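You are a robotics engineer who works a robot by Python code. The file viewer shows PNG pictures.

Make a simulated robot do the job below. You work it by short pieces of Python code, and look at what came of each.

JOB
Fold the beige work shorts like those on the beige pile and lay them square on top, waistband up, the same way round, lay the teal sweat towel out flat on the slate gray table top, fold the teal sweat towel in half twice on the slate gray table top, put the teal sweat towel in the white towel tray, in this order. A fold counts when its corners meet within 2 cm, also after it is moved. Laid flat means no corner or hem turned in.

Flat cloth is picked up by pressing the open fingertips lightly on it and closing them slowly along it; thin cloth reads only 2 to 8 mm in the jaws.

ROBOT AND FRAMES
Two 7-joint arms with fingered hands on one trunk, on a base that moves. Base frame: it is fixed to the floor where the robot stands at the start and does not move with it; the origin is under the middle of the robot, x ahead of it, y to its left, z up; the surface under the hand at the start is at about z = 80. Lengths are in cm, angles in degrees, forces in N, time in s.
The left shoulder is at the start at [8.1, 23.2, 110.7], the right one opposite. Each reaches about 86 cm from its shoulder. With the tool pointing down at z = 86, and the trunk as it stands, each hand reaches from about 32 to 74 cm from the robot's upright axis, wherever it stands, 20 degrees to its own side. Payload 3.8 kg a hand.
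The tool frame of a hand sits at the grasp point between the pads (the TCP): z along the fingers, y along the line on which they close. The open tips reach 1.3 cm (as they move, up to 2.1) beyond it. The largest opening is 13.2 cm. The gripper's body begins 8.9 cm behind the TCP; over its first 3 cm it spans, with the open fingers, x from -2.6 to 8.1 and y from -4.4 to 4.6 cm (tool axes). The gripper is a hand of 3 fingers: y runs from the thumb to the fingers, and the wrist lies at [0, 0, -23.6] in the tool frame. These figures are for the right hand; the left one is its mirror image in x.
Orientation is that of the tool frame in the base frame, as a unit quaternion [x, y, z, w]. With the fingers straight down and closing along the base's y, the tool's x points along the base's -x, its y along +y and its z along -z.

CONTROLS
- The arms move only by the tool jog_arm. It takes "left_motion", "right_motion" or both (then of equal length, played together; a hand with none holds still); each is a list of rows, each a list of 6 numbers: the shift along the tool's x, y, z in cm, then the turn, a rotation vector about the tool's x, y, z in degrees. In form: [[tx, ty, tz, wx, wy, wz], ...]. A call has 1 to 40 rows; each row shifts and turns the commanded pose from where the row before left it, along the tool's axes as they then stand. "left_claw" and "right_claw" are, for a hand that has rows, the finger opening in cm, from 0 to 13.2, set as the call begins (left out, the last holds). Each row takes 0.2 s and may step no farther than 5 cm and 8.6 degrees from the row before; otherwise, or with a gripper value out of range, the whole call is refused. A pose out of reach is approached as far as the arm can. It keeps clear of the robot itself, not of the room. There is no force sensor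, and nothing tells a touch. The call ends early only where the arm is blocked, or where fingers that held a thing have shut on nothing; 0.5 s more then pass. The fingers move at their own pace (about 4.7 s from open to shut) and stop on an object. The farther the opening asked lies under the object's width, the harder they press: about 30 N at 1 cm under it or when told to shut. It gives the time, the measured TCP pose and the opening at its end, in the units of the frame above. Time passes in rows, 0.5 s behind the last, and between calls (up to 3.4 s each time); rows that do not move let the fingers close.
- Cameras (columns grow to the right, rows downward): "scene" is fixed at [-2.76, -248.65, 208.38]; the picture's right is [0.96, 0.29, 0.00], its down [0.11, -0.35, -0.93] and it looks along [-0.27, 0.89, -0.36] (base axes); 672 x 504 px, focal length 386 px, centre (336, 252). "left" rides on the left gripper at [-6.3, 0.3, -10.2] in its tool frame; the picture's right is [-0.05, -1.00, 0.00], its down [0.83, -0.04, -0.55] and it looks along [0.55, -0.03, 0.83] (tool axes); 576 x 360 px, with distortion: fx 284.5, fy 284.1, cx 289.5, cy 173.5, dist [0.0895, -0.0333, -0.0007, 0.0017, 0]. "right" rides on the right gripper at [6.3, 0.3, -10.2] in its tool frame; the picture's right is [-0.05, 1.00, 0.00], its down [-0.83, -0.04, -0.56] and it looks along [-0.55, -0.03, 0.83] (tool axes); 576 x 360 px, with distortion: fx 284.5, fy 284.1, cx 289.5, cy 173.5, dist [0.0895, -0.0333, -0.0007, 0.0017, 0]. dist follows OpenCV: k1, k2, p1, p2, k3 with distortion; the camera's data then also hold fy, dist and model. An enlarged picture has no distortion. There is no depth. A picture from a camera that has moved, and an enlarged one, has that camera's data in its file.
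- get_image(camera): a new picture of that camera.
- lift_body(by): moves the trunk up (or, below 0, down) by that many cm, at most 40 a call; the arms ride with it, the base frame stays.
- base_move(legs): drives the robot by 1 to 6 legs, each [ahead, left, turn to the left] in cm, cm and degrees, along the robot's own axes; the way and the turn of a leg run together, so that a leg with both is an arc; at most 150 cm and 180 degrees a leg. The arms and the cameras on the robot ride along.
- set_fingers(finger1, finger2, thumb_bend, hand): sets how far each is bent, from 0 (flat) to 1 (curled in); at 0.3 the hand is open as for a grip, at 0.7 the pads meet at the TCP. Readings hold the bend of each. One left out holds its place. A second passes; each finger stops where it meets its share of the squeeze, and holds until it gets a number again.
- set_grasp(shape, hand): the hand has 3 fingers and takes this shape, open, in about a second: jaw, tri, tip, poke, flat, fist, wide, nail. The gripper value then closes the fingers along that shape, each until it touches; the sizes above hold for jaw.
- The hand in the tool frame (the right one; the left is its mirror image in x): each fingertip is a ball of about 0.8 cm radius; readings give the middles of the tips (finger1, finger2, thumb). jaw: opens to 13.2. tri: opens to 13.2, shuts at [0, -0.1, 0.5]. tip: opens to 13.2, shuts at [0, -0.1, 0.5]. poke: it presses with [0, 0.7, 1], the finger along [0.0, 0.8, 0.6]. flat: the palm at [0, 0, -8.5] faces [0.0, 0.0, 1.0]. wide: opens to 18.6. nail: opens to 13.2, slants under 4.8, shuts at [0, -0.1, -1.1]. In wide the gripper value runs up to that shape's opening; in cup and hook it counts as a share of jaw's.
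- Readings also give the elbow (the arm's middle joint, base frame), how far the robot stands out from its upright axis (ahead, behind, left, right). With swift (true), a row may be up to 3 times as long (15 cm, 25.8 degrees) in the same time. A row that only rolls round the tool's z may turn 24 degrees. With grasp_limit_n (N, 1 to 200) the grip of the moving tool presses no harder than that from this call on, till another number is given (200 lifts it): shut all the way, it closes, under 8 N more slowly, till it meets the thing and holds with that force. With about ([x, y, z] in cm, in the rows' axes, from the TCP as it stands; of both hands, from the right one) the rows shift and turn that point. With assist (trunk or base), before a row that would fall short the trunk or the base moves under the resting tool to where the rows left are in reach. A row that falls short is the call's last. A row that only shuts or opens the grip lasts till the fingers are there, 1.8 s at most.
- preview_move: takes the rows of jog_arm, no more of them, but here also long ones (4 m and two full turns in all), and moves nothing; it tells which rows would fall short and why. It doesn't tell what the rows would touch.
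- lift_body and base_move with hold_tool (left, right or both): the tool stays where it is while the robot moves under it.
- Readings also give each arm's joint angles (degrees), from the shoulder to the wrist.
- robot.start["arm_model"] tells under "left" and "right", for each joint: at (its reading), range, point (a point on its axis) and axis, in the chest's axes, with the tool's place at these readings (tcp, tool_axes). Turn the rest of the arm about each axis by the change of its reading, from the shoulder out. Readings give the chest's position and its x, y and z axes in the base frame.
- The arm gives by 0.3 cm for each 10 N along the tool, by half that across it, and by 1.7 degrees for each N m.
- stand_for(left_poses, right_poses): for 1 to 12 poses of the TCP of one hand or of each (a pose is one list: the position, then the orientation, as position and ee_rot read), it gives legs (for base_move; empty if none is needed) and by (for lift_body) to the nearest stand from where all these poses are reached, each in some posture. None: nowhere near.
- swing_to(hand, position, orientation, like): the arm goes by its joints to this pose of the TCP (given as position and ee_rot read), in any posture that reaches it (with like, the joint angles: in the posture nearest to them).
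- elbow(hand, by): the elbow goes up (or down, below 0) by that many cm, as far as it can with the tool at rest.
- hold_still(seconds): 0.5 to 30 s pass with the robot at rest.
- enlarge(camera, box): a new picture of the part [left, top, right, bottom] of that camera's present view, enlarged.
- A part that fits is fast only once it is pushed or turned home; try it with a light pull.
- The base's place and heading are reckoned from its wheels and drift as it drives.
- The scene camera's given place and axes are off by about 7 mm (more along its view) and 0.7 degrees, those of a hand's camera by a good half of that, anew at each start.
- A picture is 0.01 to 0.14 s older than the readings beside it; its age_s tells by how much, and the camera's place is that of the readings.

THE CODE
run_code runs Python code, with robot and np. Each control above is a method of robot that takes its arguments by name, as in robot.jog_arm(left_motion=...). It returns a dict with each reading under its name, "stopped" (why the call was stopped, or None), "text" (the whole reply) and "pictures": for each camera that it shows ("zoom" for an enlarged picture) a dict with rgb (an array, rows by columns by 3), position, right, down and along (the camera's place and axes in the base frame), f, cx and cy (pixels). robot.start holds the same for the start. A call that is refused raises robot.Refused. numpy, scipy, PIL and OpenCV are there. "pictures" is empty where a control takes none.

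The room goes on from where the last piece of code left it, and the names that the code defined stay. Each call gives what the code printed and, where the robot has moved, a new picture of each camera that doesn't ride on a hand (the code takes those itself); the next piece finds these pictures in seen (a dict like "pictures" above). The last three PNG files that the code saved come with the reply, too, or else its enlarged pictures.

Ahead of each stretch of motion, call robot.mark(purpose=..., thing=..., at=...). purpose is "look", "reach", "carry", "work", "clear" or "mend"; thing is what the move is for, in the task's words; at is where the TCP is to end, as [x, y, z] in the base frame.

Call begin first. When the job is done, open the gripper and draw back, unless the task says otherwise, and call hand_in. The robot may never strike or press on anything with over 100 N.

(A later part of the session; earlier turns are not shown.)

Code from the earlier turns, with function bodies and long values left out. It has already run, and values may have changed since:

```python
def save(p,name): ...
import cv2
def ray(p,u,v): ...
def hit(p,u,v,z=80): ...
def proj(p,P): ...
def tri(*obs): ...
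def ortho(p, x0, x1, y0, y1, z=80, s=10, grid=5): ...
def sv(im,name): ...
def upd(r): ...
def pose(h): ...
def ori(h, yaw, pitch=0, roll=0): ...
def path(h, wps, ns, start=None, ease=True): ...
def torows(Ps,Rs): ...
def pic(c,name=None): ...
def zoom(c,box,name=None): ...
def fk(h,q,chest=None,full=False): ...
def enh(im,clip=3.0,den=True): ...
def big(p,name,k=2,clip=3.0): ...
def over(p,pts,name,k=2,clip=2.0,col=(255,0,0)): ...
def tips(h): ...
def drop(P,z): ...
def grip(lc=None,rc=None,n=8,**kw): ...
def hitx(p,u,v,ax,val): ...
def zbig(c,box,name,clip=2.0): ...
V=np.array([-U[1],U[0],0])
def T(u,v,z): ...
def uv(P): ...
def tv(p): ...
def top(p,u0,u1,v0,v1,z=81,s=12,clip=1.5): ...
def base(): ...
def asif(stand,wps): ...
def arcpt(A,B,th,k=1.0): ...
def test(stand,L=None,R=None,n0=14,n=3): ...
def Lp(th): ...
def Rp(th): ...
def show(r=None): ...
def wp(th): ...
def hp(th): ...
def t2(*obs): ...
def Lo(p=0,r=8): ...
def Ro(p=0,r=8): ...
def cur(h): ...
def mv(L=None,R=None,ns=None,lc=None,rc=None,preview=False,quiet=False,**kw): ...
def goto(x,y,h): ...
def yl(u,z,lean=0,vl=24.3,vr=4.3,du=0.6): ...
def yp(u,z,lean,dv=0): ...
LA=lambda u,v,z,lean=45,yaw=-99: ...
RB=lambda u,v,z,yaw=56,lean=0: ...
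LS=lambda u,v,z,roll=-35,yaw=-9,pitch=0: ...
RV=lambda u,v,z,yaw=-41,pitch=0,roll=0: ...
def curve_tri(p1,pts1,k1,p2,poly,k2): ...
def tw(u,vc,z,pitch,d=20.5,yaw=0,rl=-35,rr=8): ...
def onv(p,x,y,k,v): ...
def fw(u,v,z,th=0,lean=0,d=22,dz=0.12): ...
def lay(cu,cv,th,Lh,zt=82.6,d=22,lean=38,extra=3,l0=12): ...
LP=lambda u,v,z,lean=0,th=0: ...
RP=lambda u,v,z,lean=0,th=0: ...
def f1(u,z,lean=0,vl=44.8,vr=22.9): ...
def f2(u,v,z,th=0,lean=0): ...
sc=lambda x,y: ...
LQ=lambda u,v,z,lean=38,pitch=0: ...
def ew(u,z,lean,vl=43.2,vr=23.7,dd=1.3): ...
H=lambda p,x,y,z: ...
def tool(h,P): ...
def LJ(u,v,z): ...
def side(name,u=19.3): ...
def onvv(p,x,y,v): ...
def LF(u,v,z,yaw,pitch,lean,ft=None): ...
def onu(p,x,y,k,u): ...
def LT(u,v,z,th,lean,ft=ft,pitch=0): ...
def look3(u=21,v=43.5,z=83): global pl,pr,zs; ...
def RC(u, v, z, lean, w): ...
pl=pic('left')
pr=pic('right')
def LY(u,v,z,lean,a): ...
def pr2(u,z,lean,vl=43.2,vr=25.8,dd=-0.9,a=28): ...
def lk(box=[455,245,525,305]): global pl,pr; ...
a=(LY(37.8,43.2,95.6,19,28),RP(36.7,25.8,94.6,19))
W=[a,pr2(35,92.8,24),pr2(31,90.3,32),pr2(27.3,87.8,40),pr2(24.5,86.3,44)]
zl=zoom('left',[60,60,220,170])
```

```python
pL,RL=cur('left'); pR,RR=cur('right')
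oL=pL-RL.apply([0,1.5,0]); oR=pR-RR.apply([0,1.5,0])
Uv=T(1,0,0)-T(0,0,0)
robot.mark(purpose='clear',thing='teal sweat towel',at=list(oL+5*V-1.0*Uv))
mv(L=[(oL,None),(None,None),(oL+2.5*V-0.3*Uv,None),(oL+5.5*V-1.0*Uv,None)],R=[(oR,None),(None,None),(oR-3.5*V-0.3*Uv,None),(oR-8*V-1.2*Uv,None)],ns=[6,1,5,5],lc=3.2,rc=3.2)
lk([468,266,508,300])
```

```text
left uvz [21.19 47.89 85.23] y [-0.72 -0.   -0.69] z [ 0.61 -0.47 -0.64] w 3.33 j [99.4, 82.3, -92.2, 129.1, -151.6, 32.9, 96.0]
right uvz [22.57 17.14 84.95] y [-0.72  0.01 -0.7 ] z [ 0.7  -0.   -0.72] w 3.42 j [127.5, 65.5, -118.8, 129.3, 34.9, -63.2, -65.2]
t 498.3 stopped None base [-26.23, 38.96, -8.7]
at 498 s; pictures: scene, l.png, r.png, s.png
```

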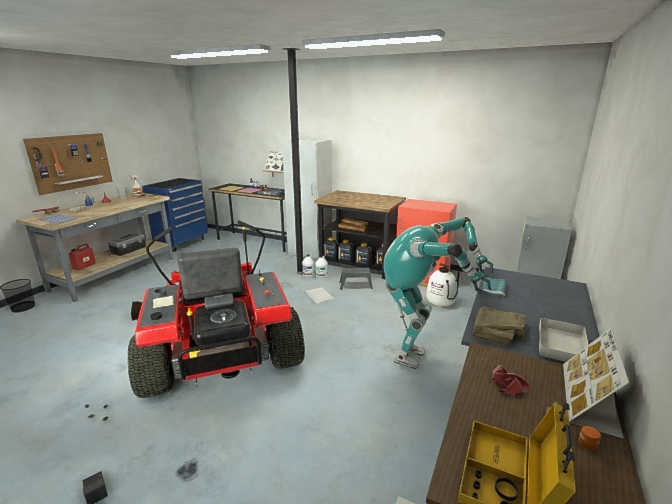

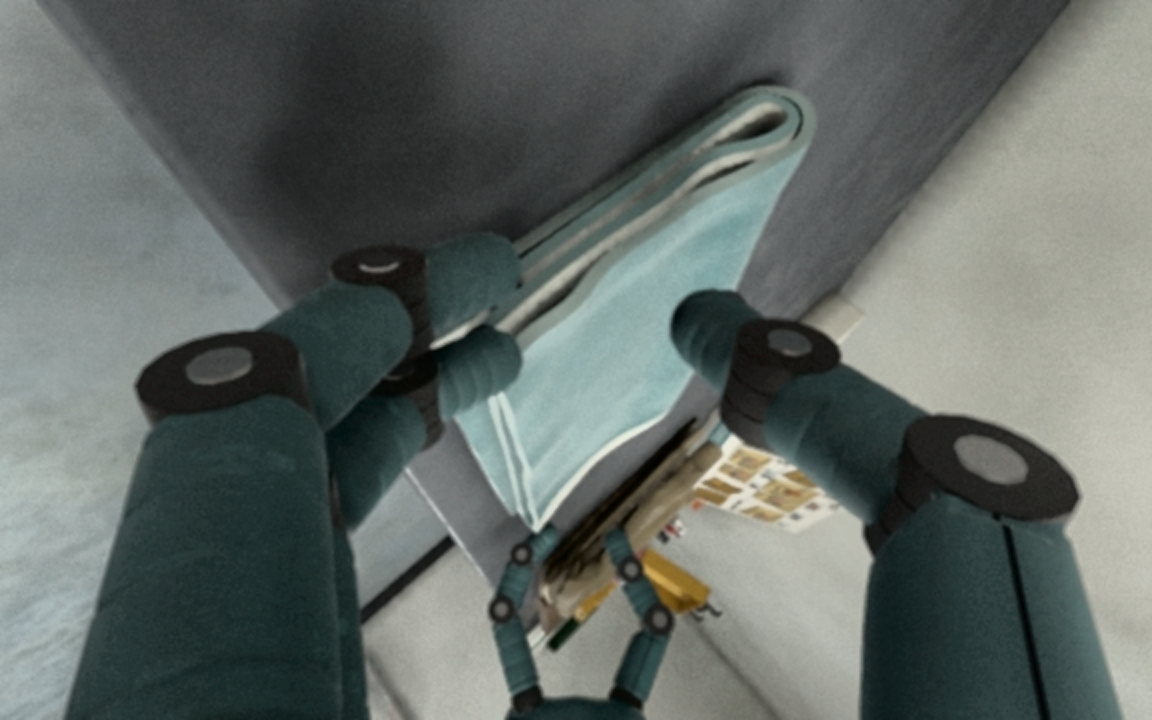

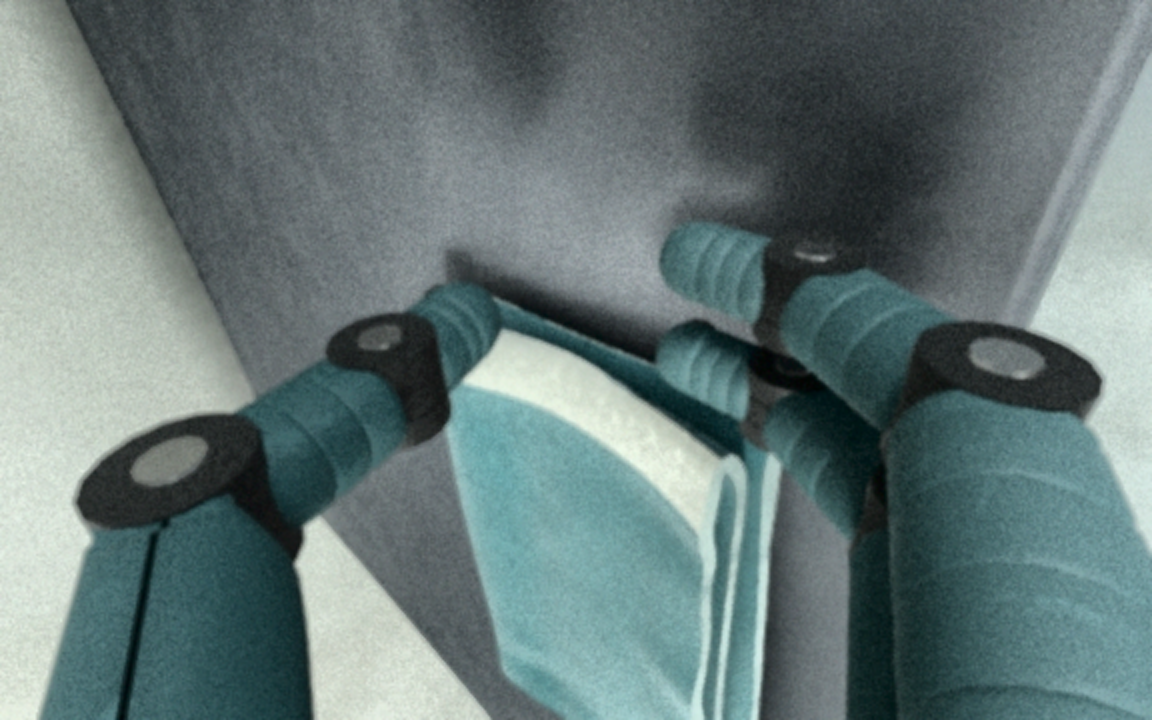

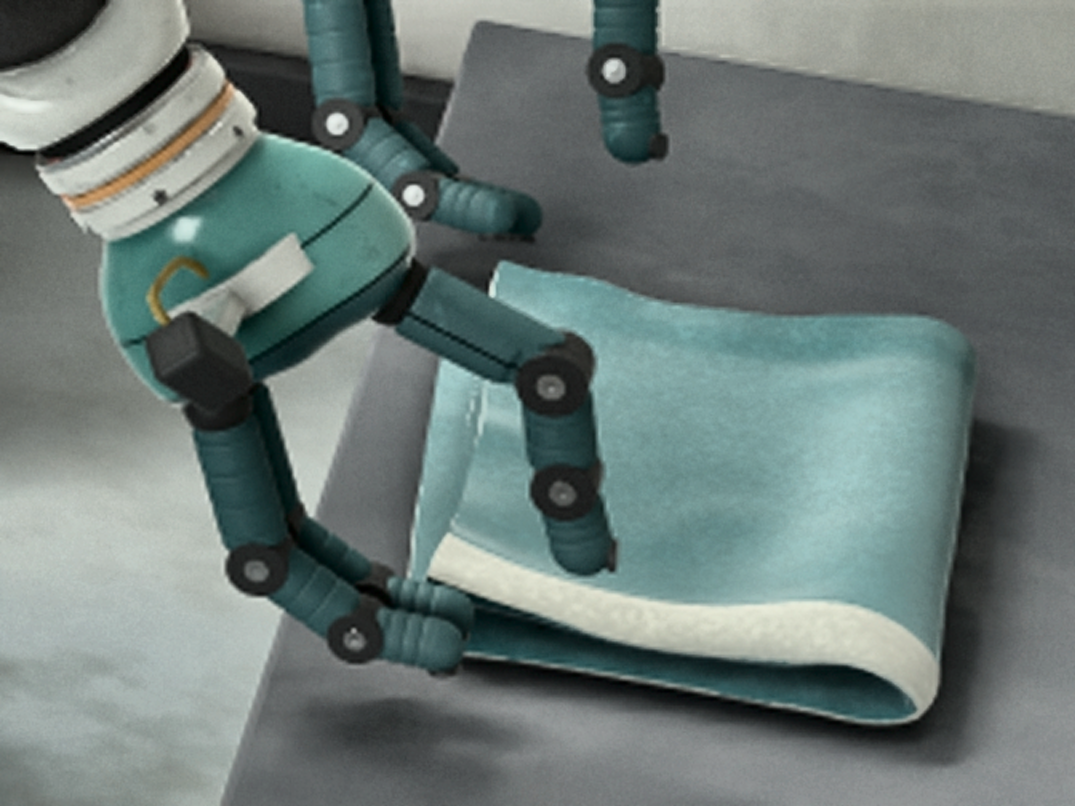

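```python
robot.mark(purpose='look',thing='teal sweat towel',at=list(T(18.3,50,84.6)))
mv(L=[LY(18.3,50,84.6,38,28)],R=[RP(18.8,17.5,84.6,42)],ns=[5])
lk([468,266,508,300])
pl,z=side('l2.png',20)
```

```text
left uvz [18.28 49.87 84.73] y [-0.79 -0.   -0.62] z [ 0.55 -0.47 -0.69] w 3.33 j [101.8, 87.4, -95.3, 132.1, -141.8, 30.4, 90.0]
right uvz [18.73 17.48 84.53] y [-0.74  0.01 -0.67] z [ 0.67 -0.   -0.74] w 3.42 j [127.3, 65.9, -118.4, 135.7, 35.4, -67.3, -62.5]
t 499.8 stopped None base [-26.23, 38.96, -8.7]
at 500 s; pictures: scene, r.png, s.png, l2.png
```

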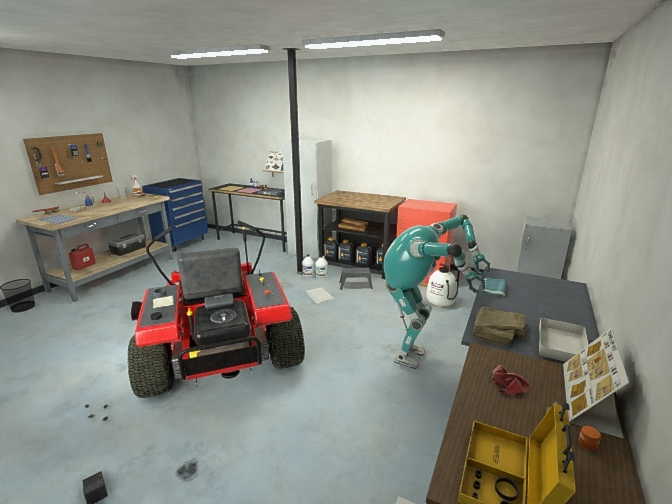

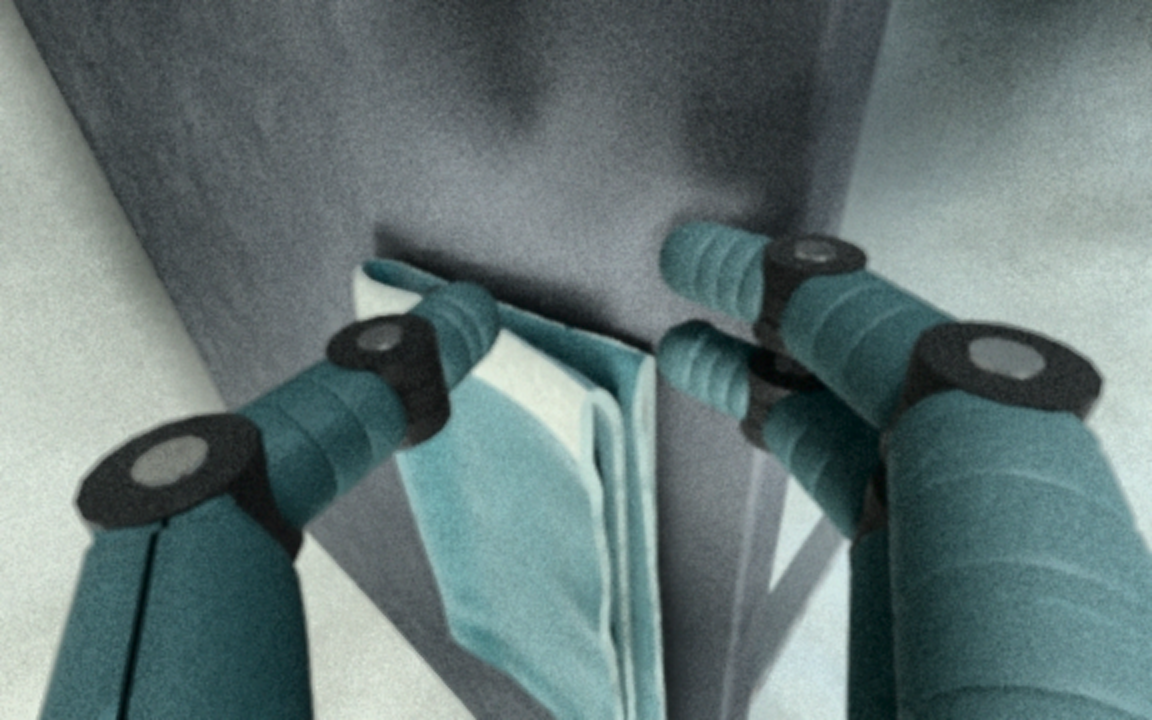

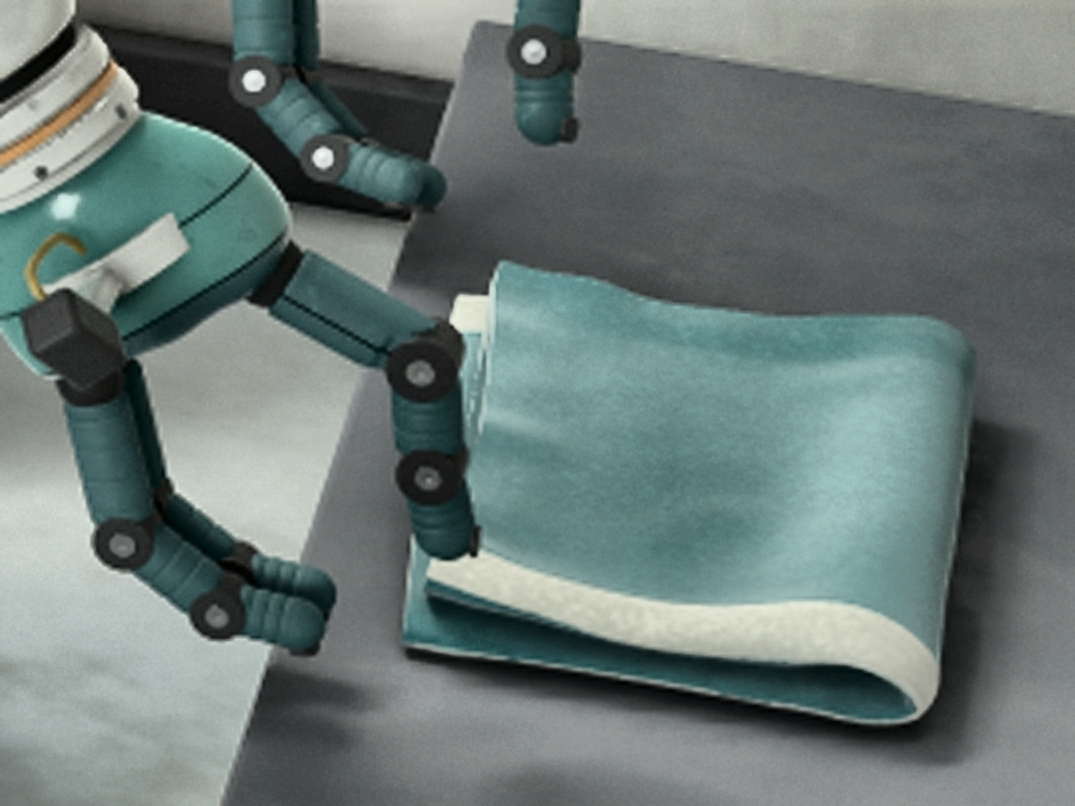

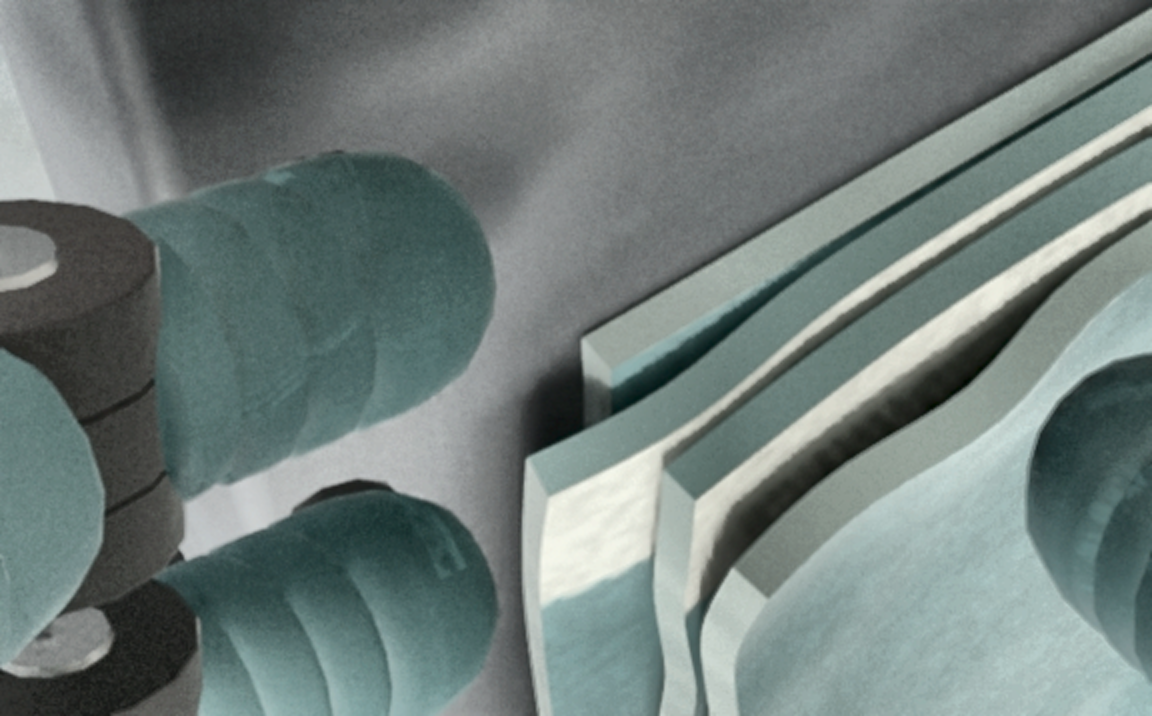

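```python
C=dict(L1=((583,340),(610,375)),L2=((527,460),(548,497)),L3=((662,468),(697,500)),L4=((733,568),(768,597)))
for k,(b,t) in C.items():
    print(k,[np.round(onv(z,b[0],b[1],2,v),2) for v in (44.6,44.3,44.0)],'| top',np.round(onv(z,t[0],t[1],2,44.4),2))
print(H(z,583,340,80.17))
c=proj(pr,np.array([T(20,44.4,81.5)]))[0]; print(c)
zs=zoom('scene',[481,273,491,283]); sv(cv2.resize(enh(zs['rgb'],2,False),None,fx=1.6,fy=1.6,interpolation=cv2.INTER_CUBIC),'s.png')
zr=zoom('right',[270,160,350,240]); sv(cv2.resize(enh(zr['rgb'],2,False),None,fx=2,fy=2,interpolation=cv2.INTER_CUBIC),'r.png')
```

```text
L1 [array([20.44, 44.6 , 80.44]), array([20.56, 44.3 , 80.28]), array([20.68, 44.  , 80.11])] | top [20.49 44.4  80.79]
L2 [array([19.29, 44.6 , 81.2 ]), array([19.39, 44.3 , 81.05]), array([19.48, 44.  , 80.9 ])] | top [19.29 44.4  81.52]
L3 [array([20.22, 44.6 , 81.96]), array([20.33, 44.3 , 81.82]), array([20.44, 44.  , 81.68])] | top [20.35 44.4  82.32]
L4 [array([20.12, 44.6 , 83.13]), array([20.23, 44.3 , 83.01]), array([20.34, 44.  , 82.9 ])] | top [20.27 44.4  83.46]
[20.63 44.11 80.17]
[317.09 376.01]
at 500 s; pictures: s.png, r.png
```

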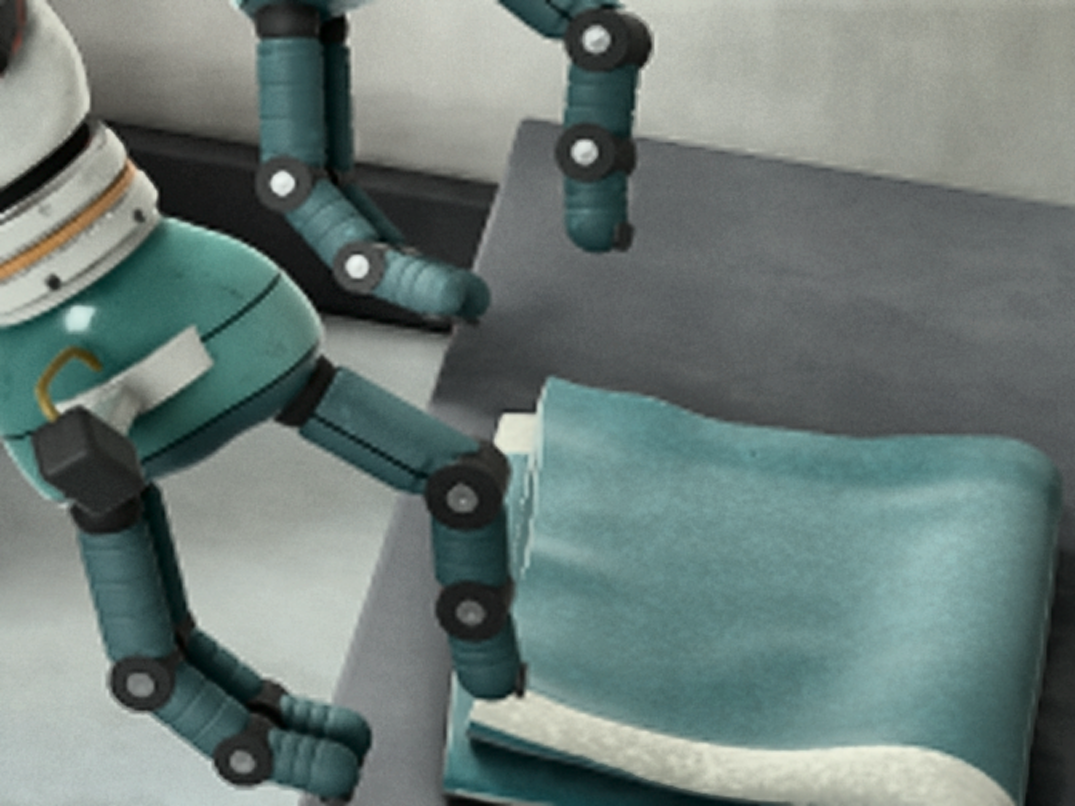

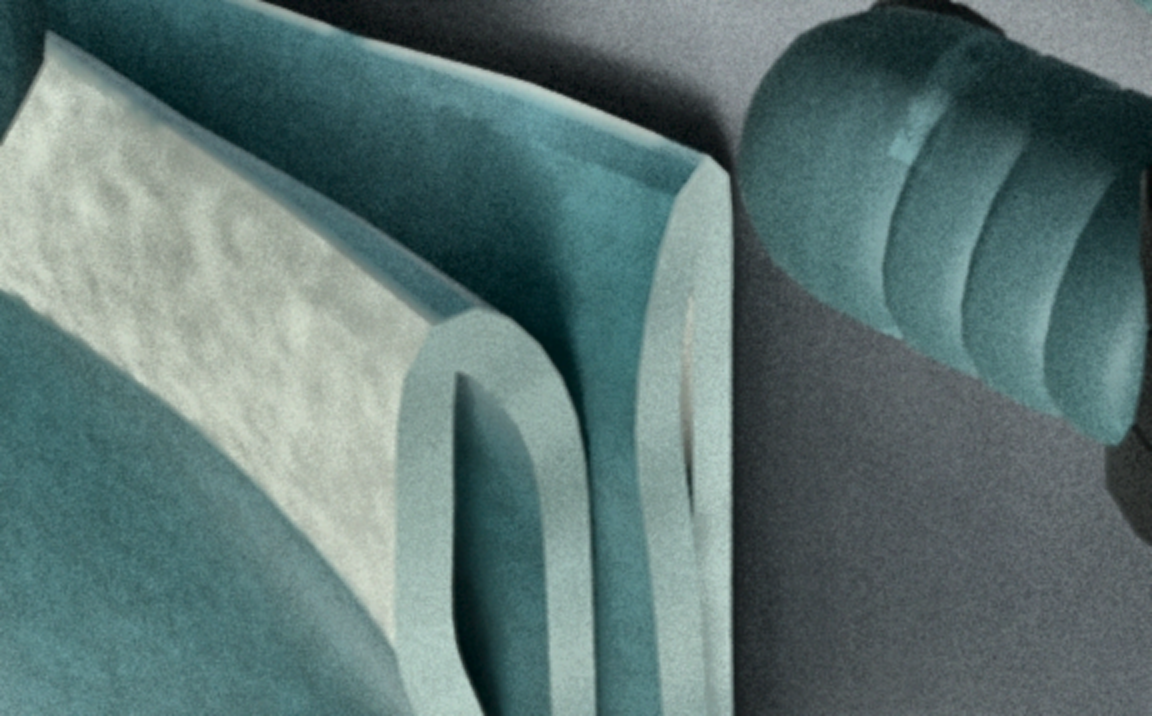

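```python
def TH(h,u,v,z,lean,w):   # pose from the thumb tip's middle
    Rr=ori('left',-99,0,lean) if h=='left' else ori('right',81,0,-lean)
    return (T(u,v,z)-Rr.apply([0,-(w/2+0.95),0.42]),Rr)
def FI(h,u,v,z,lean,w):   # pose from the middle between the finger tips
    Rr=ori('left',-99,0,lean) if h=='left' else ori('right',81,0,-lean)
    return (T(u,v,z)-Rr.apply([0,(w/2+0.82),0.5]),Rr)
print('roll lower',[np.round(H(zr,712,158,z_),1) for z_ in (80.6,81)],'upper',[np.round(H(zr,480,310,z_),1) for z_ in (81.8,82.3,82.8)])
print('edge',H(pr,880,30,80.15),H(pr,820,100,80.15),H(pr,735,620,80.15),H(pl,150,165,80.15))
Lw=[TH('left',21.3,43.2,85.5,30,8),TH('left',21.3,43.2,82.3,30,8),TH('left',22.8,42.5,82.3,30,8),TH('left',16.5,42.5,82.3,30,8),TH('left',16.8,42.5,82.3,50,0.8)]
Rw=[TH('right',21.5,23,85.5,30,8),TH('right',21.5,23,82.3,30,8),TH('right',23,23.5,82.3,30,8),TH('right',16.7,23.5,82.3,30,8),TH('right',16.8,23.5,82.3,50,0.8)]
r=mv(L=Lw,R=Rw,ns=[8,3,3,6,6],preview=True)
```

```text
roll lower [array([19.7, 20.7, 80.6]), array([19.4, 20.3, 81. ])] upper [array([20.8, 21.7, 81.8]), array([20.3, 21.2, 82.3]), array([19.9, 20.6, 82.8])]
edge [15.45 12.48 80.15] [16.24 13.61 80.15] [16.34 30.94 80.15] [13.34 53.33 80.15]
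PREVIEW max step 1.52 turn 3.64
every row is in reach
at 500 s; pictures: scene
```

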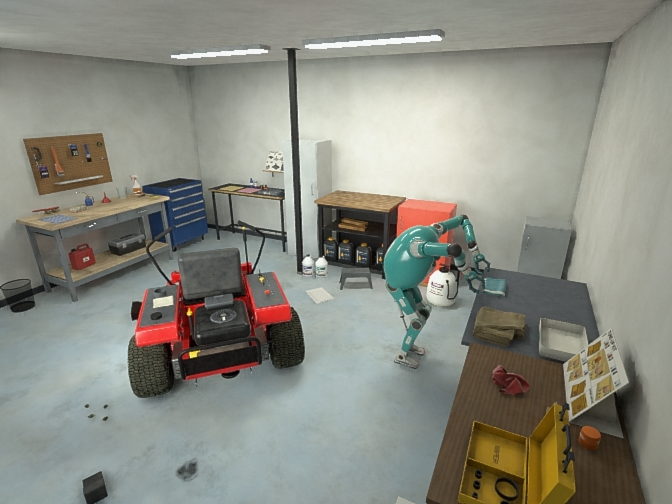

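```python
robot.mark(purpose='work',thing='teal sweat towel',at=list(TH('left',21.1,43.0,82.3,30,8)[0]))
mv(L=[TH('left',20.8,45.0,86.6,32,8),TH('left',21.1,43.0,84.8,30,8),TH('left',21.1,43.0,82.4,30,8)],R=[TH('right',21.0,21,86.6,33,8),TH('right',21.4,22.6,84.8,30,8),TH('right',21.4,22.6,82.4,30,8)],ns=[7,3,4],lc=8,rc=8)
print([np.round(uv(t),2) for t in tips('left')],[np.round(uv(t),2) for t in tips('right')])
lk([468,266,508,300])
```

```text
left uvz [16.63 42.91 80.43] y [-0.86  0.   -0.5 ] z [ 0.5   0.   -0.86] w 7.81 j [112.0, 53.5, -96.6, 126.1, -129.3, 76.1, 107.3]
right uvz [16.81 22.66 80.31] y [-0.86  0.01 -0.5 ] z [ 0.5  -0.   -0.86] w 7.81 j [126.7, 54.8, -115.8, 127.8, 50.8, -62.8, -64.5]
t 502.9 stopped None base [-26.24, 38.96, -8.7]
[array([12.77, 44.19, 77.61]), array([12.74, 41.7 , 77.57]), array([21.02, 42.92, 82.59])] [array([13.02, 21.54, 77.48]), array([12.87, 23.94, 77.49]), array([21.21, 22.63, 82.47])]
at 503 s; pictures: scene, l.png, r.png, s.png
```

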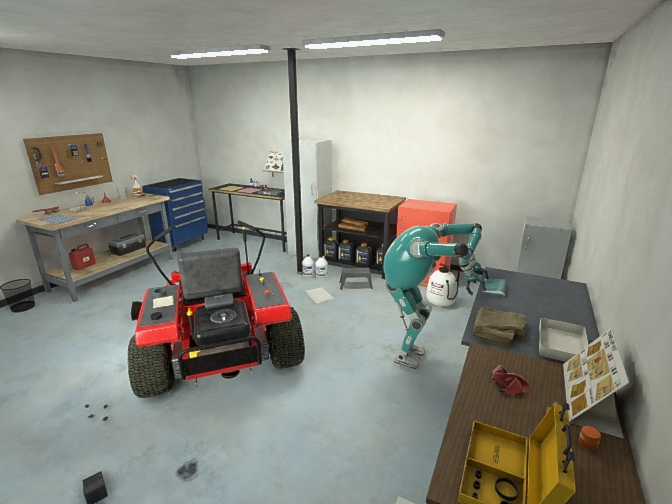

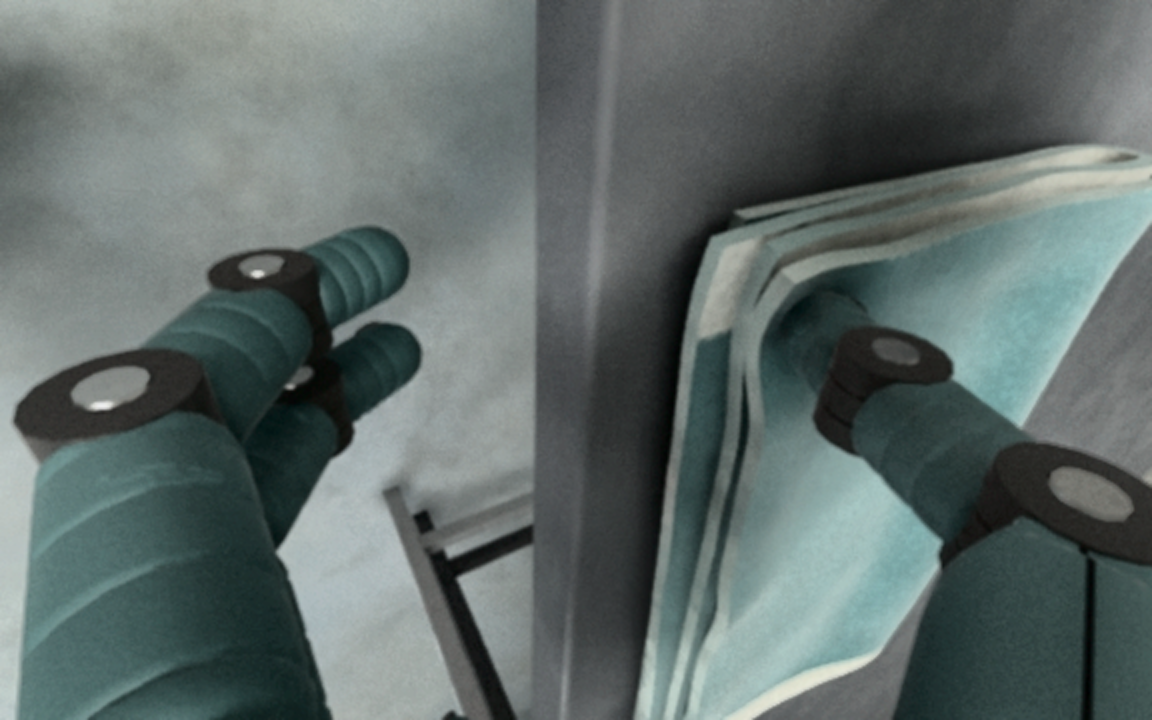

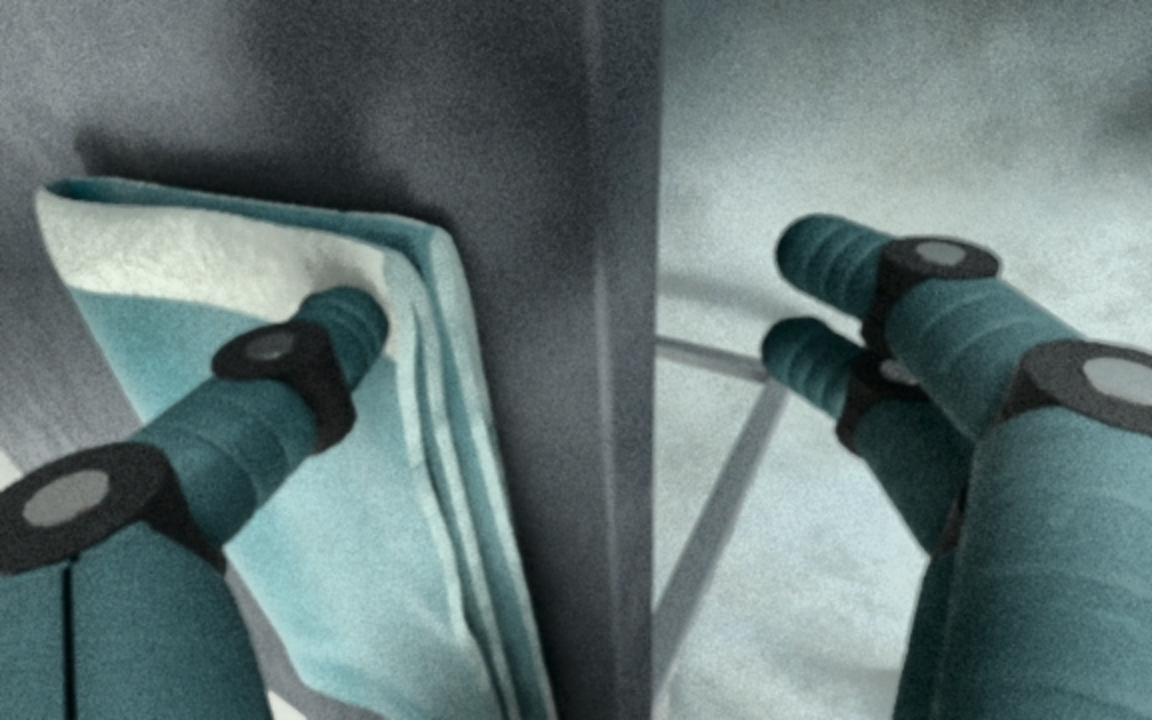

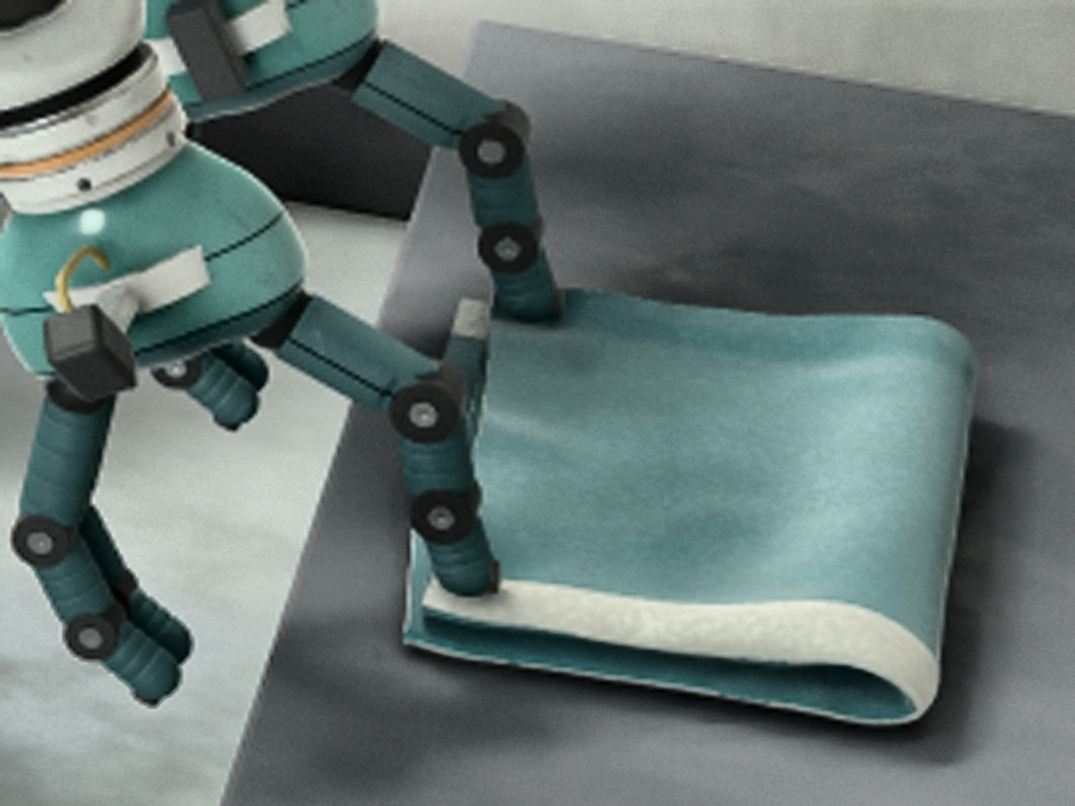

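```python
zl0=zoom('left',[330,85,430,185]); 
mv(L=[TH('left',21.1,43.0,82.0,30,8),(None,None),TH('left',21.3,43.0,84.0,30,8),TH('left',22.9,42.3,85.2,30,8)],R=[TH('right',21.4,22.6,82.0,30,8),(None,None),TH('right',21.5,22.6,84.0,30,8),TH('right',23.2,23.8,85.2,30,8)],ns=[2,2,3,3])
robot.mark(purpose='clear',thing='teal sweat towel',at=list(pose('left')[0]))
lk([468,266,508,300])
c=proj(pl,np.array([T(20.3,44.2,81.5)]))[0]
z=zoom('left',[c[0]-56,c[1]-35,c[0]+56,c[1]+35]); sv(cv2.resize(enh(z['rgb'],3,False),None,fx=2,fy=2,interpolation=cv2.INTER_CUBIC),'l.png')
```

```text
left uvz [18.39 42.19 83.21] y [-0.86  0.   -0.5 ] z [ 0.5   0.   -0.86] w 7.94 j [115.2, 53.8, -94.8, 123.2, -123.9, 75.3, 103.5]
right uvz [18.64 23.87 83.09] y [-0.87  0.01 -0.5 ] z [ 0.5  -0.   -0.87] w 7.94 j [129.9, 54.5, -113.8, 124.4, 57.5, -61.7, -69.5]
t 505.3 stopped None base [-26.24, 38.96, -8.7]
at 505 s; pictures: scene, r.png, s.png, l.png
```

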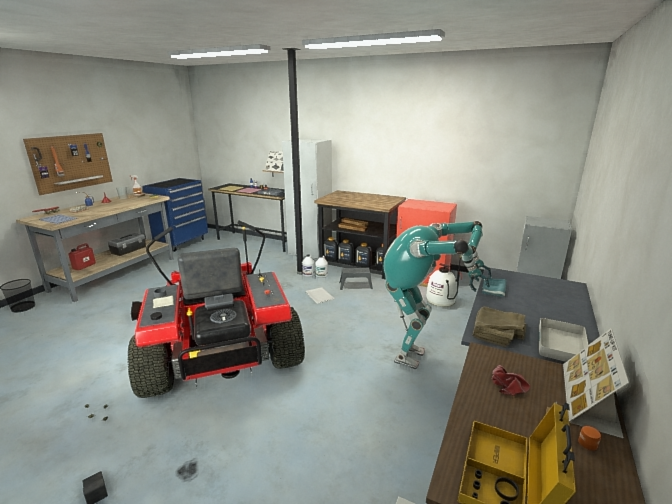

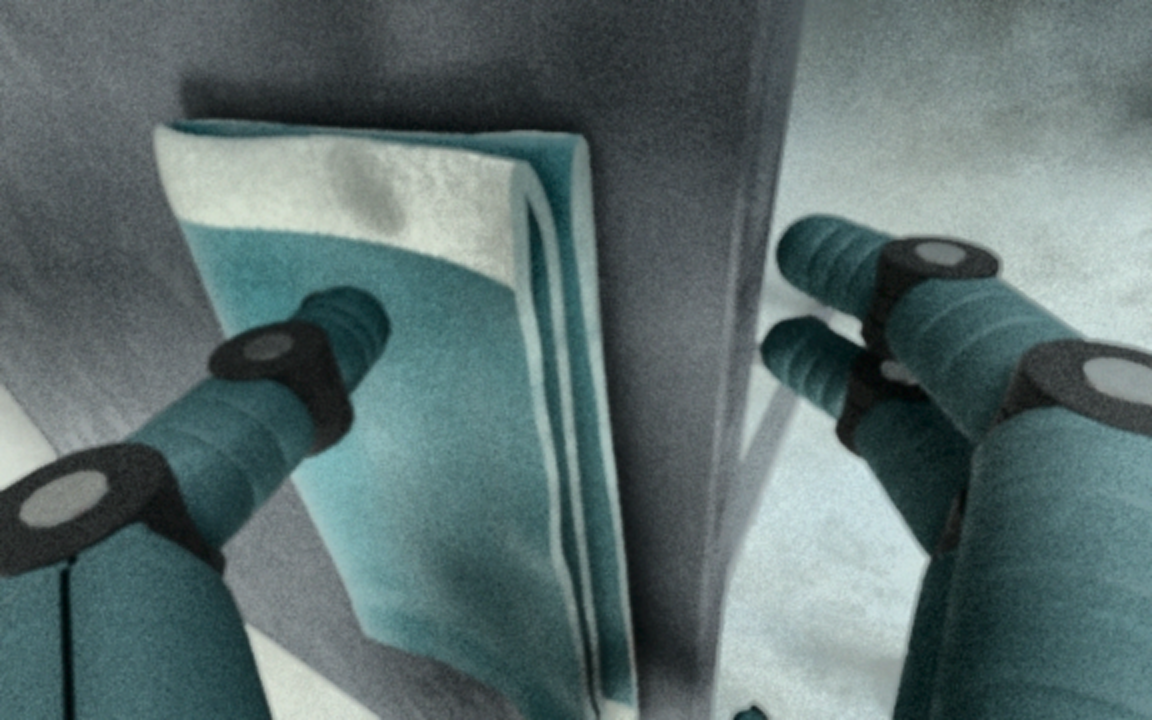

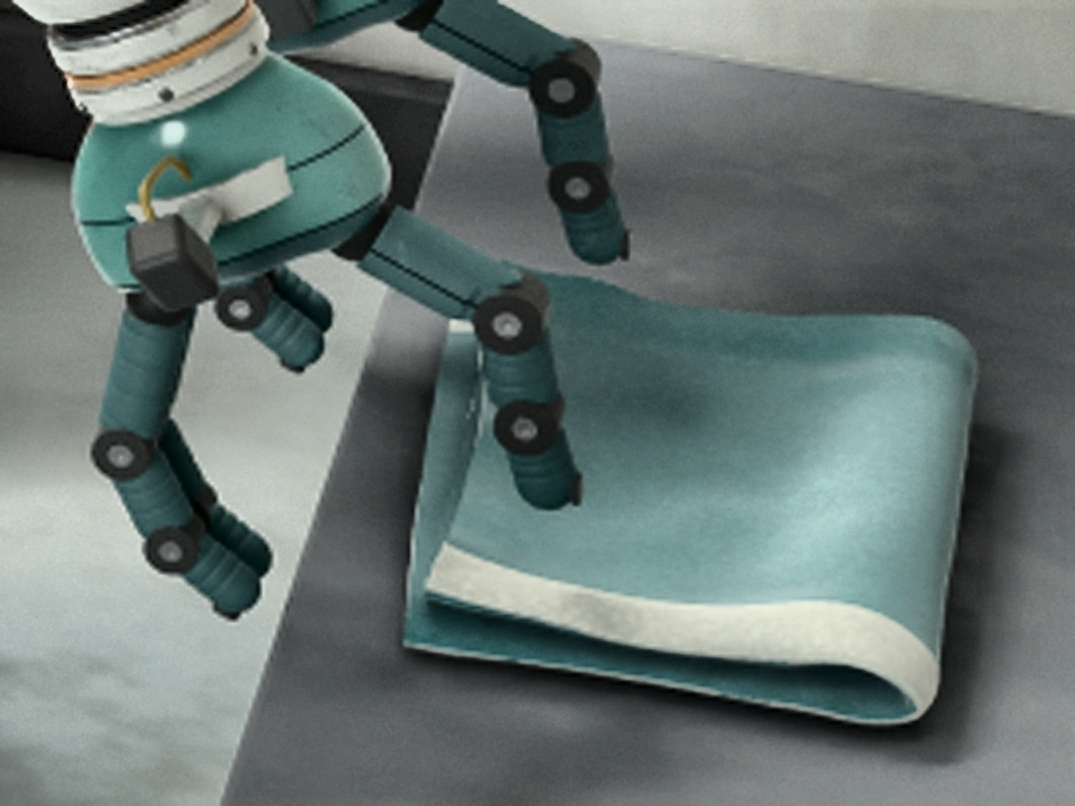

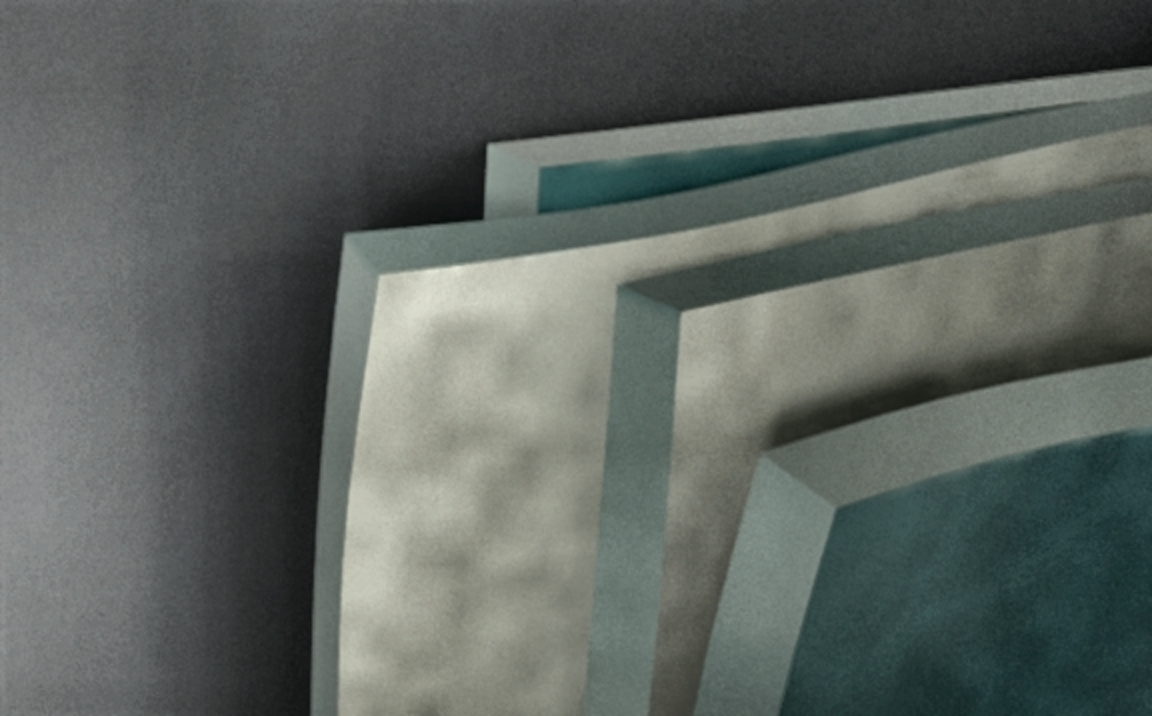

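```python
prev=dict(L1=((20.44,44.6,80.44),(20.68,44.0,80.11)),L2=((19.29,44.6,81.2),(19.48,44.0,80.9)),L3=((20.22,44.6,81.96),(20.44,44.0,81.68)),L4=((20.12,44.6,83.13),(20.34,44.0,82.9)))
now=dict(L1=(488,143),L2=(344,234),L3=(617,286),L4=(762,452))
def isect(a0,a1,b0,b1):
    a0,a1,b0,b1=map(np.array,(a0,a1,b0,b1)); A=np.c_[a1-a0,-(b1-b0)]; t=np.linalg.lstsq(A,b0-a0,rcond=None)[0]
    p=a0+t[0]*(a1-a0); q=b0+t[1]*(b1-b0); return (p+q)/2,np.linalg.norm(p-q)
for k in now:
    b0=onv(z,*now[k],2,44.6); b1=onv(z,*now[k],2,44.0)
    p,e=isect(*prev[k],b0,b1); print(k,np.round(b0,2),np.round(b1,2),'->',np.round(p,2),round(e,2))
c=proj(pr,np.array([T(20.3,44.2,81.5)]))[0]; print(c)
```

```text
L1 [20.9  44.6  79.67] [22.12 44.   77.79] -> [20.31 44.89 80.59] 0.02
L2 [19.52 44.6  80.69] [20.53 44.   78.97] -> [19.2  44.8  81.29] 0.05
L3 [20.25 44.6  81.74] [21.38 44.   80.18] -> [20.15 44.68 81.97] 0.1
L4 [19.66 44.6  83.58] [20.69 44.   82.3 ] -> [20.19 44.31 82.99] 0.09
[296.97 352.5 ]
at 505 s; pictures: none, as the robot has not moved
```

```python
vl,vr=40.0,25.5
Lw=[TH('left',24.3,vl+0.4,84.4,28,9.5),TH('left',24.4,vl,82.35,28,9.5),TH('left',23.2,vl,82.35,30,9.5),TH('left',17.5,vl,82.35,44,9.5),TH('left',17.5,vl,82.9,45,0.8)]
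Rw=[TH('right',24.5,vr-0.3,84.4,28,9.5),TH('right',24.6,vr,82.35,28,9.5),TH('right',23.4,vr,82.35,30,9.5),TH('right',17.7,vr,82.35,44,9.5),TH('right',17.7,vr,82.9,45,0.8)]
r=mv(L=Lw,R=Rw,ns=[4,3,3,8,8],preview=True)
```

```text
PREVIEW max step 0.89 turn 1.75
every row is in reach
at 505 s; pictures: scene
```

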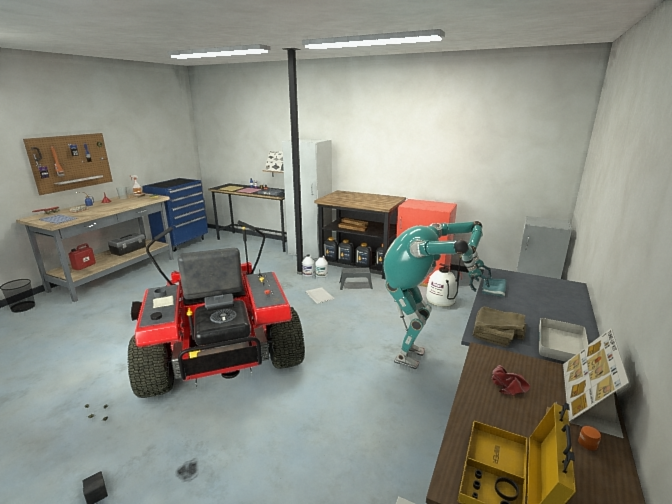

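```python
robot.mark(purpose='reach',thing='teal sweat towel',at=list(Lw[2][0]))
mv(L=Lw[:3],R=Rw[:3],ns=[4,4,3],lc=9.5,rc=9.5)
print([np.round(uv(t),2) for t in tips('left')],[np.round(uv(t),2) for t in tips('right')])
lk([468,266,508,300])
```

```text
left uvz [18.04 39.94 80.1 ] y [-0.86 -0.   -0.5 ] z [ 0.5   0.   -0.86] w 9.47 j [112.7, 47.9, -96.3, 120.0, -127.5, 75.6, 107.0]
right uvz [18.15 25.57 79.85] y [-0.87  0.   -0.5 ] z [ 0.5  -0.   -0.87] w 9.47 j [126.7, 49.0, -114.8, 122.2, 53.6, -61.9, -65.1]
t 508.0 stopped None base [-26.23, 38.96, -8.7]
[array([13.48, 41.06, 76.88]), array([13.5 , 38.74, 76.91]), array([23.1 , 39.94, 82.59])] [array([13.64, 24.47, 76.67]), array([13.67, 26.75, 76.66]), array([23.19, 25.55, 82.32])]
at 508 s; pictures: scene, l.png, r.png, s.png
```

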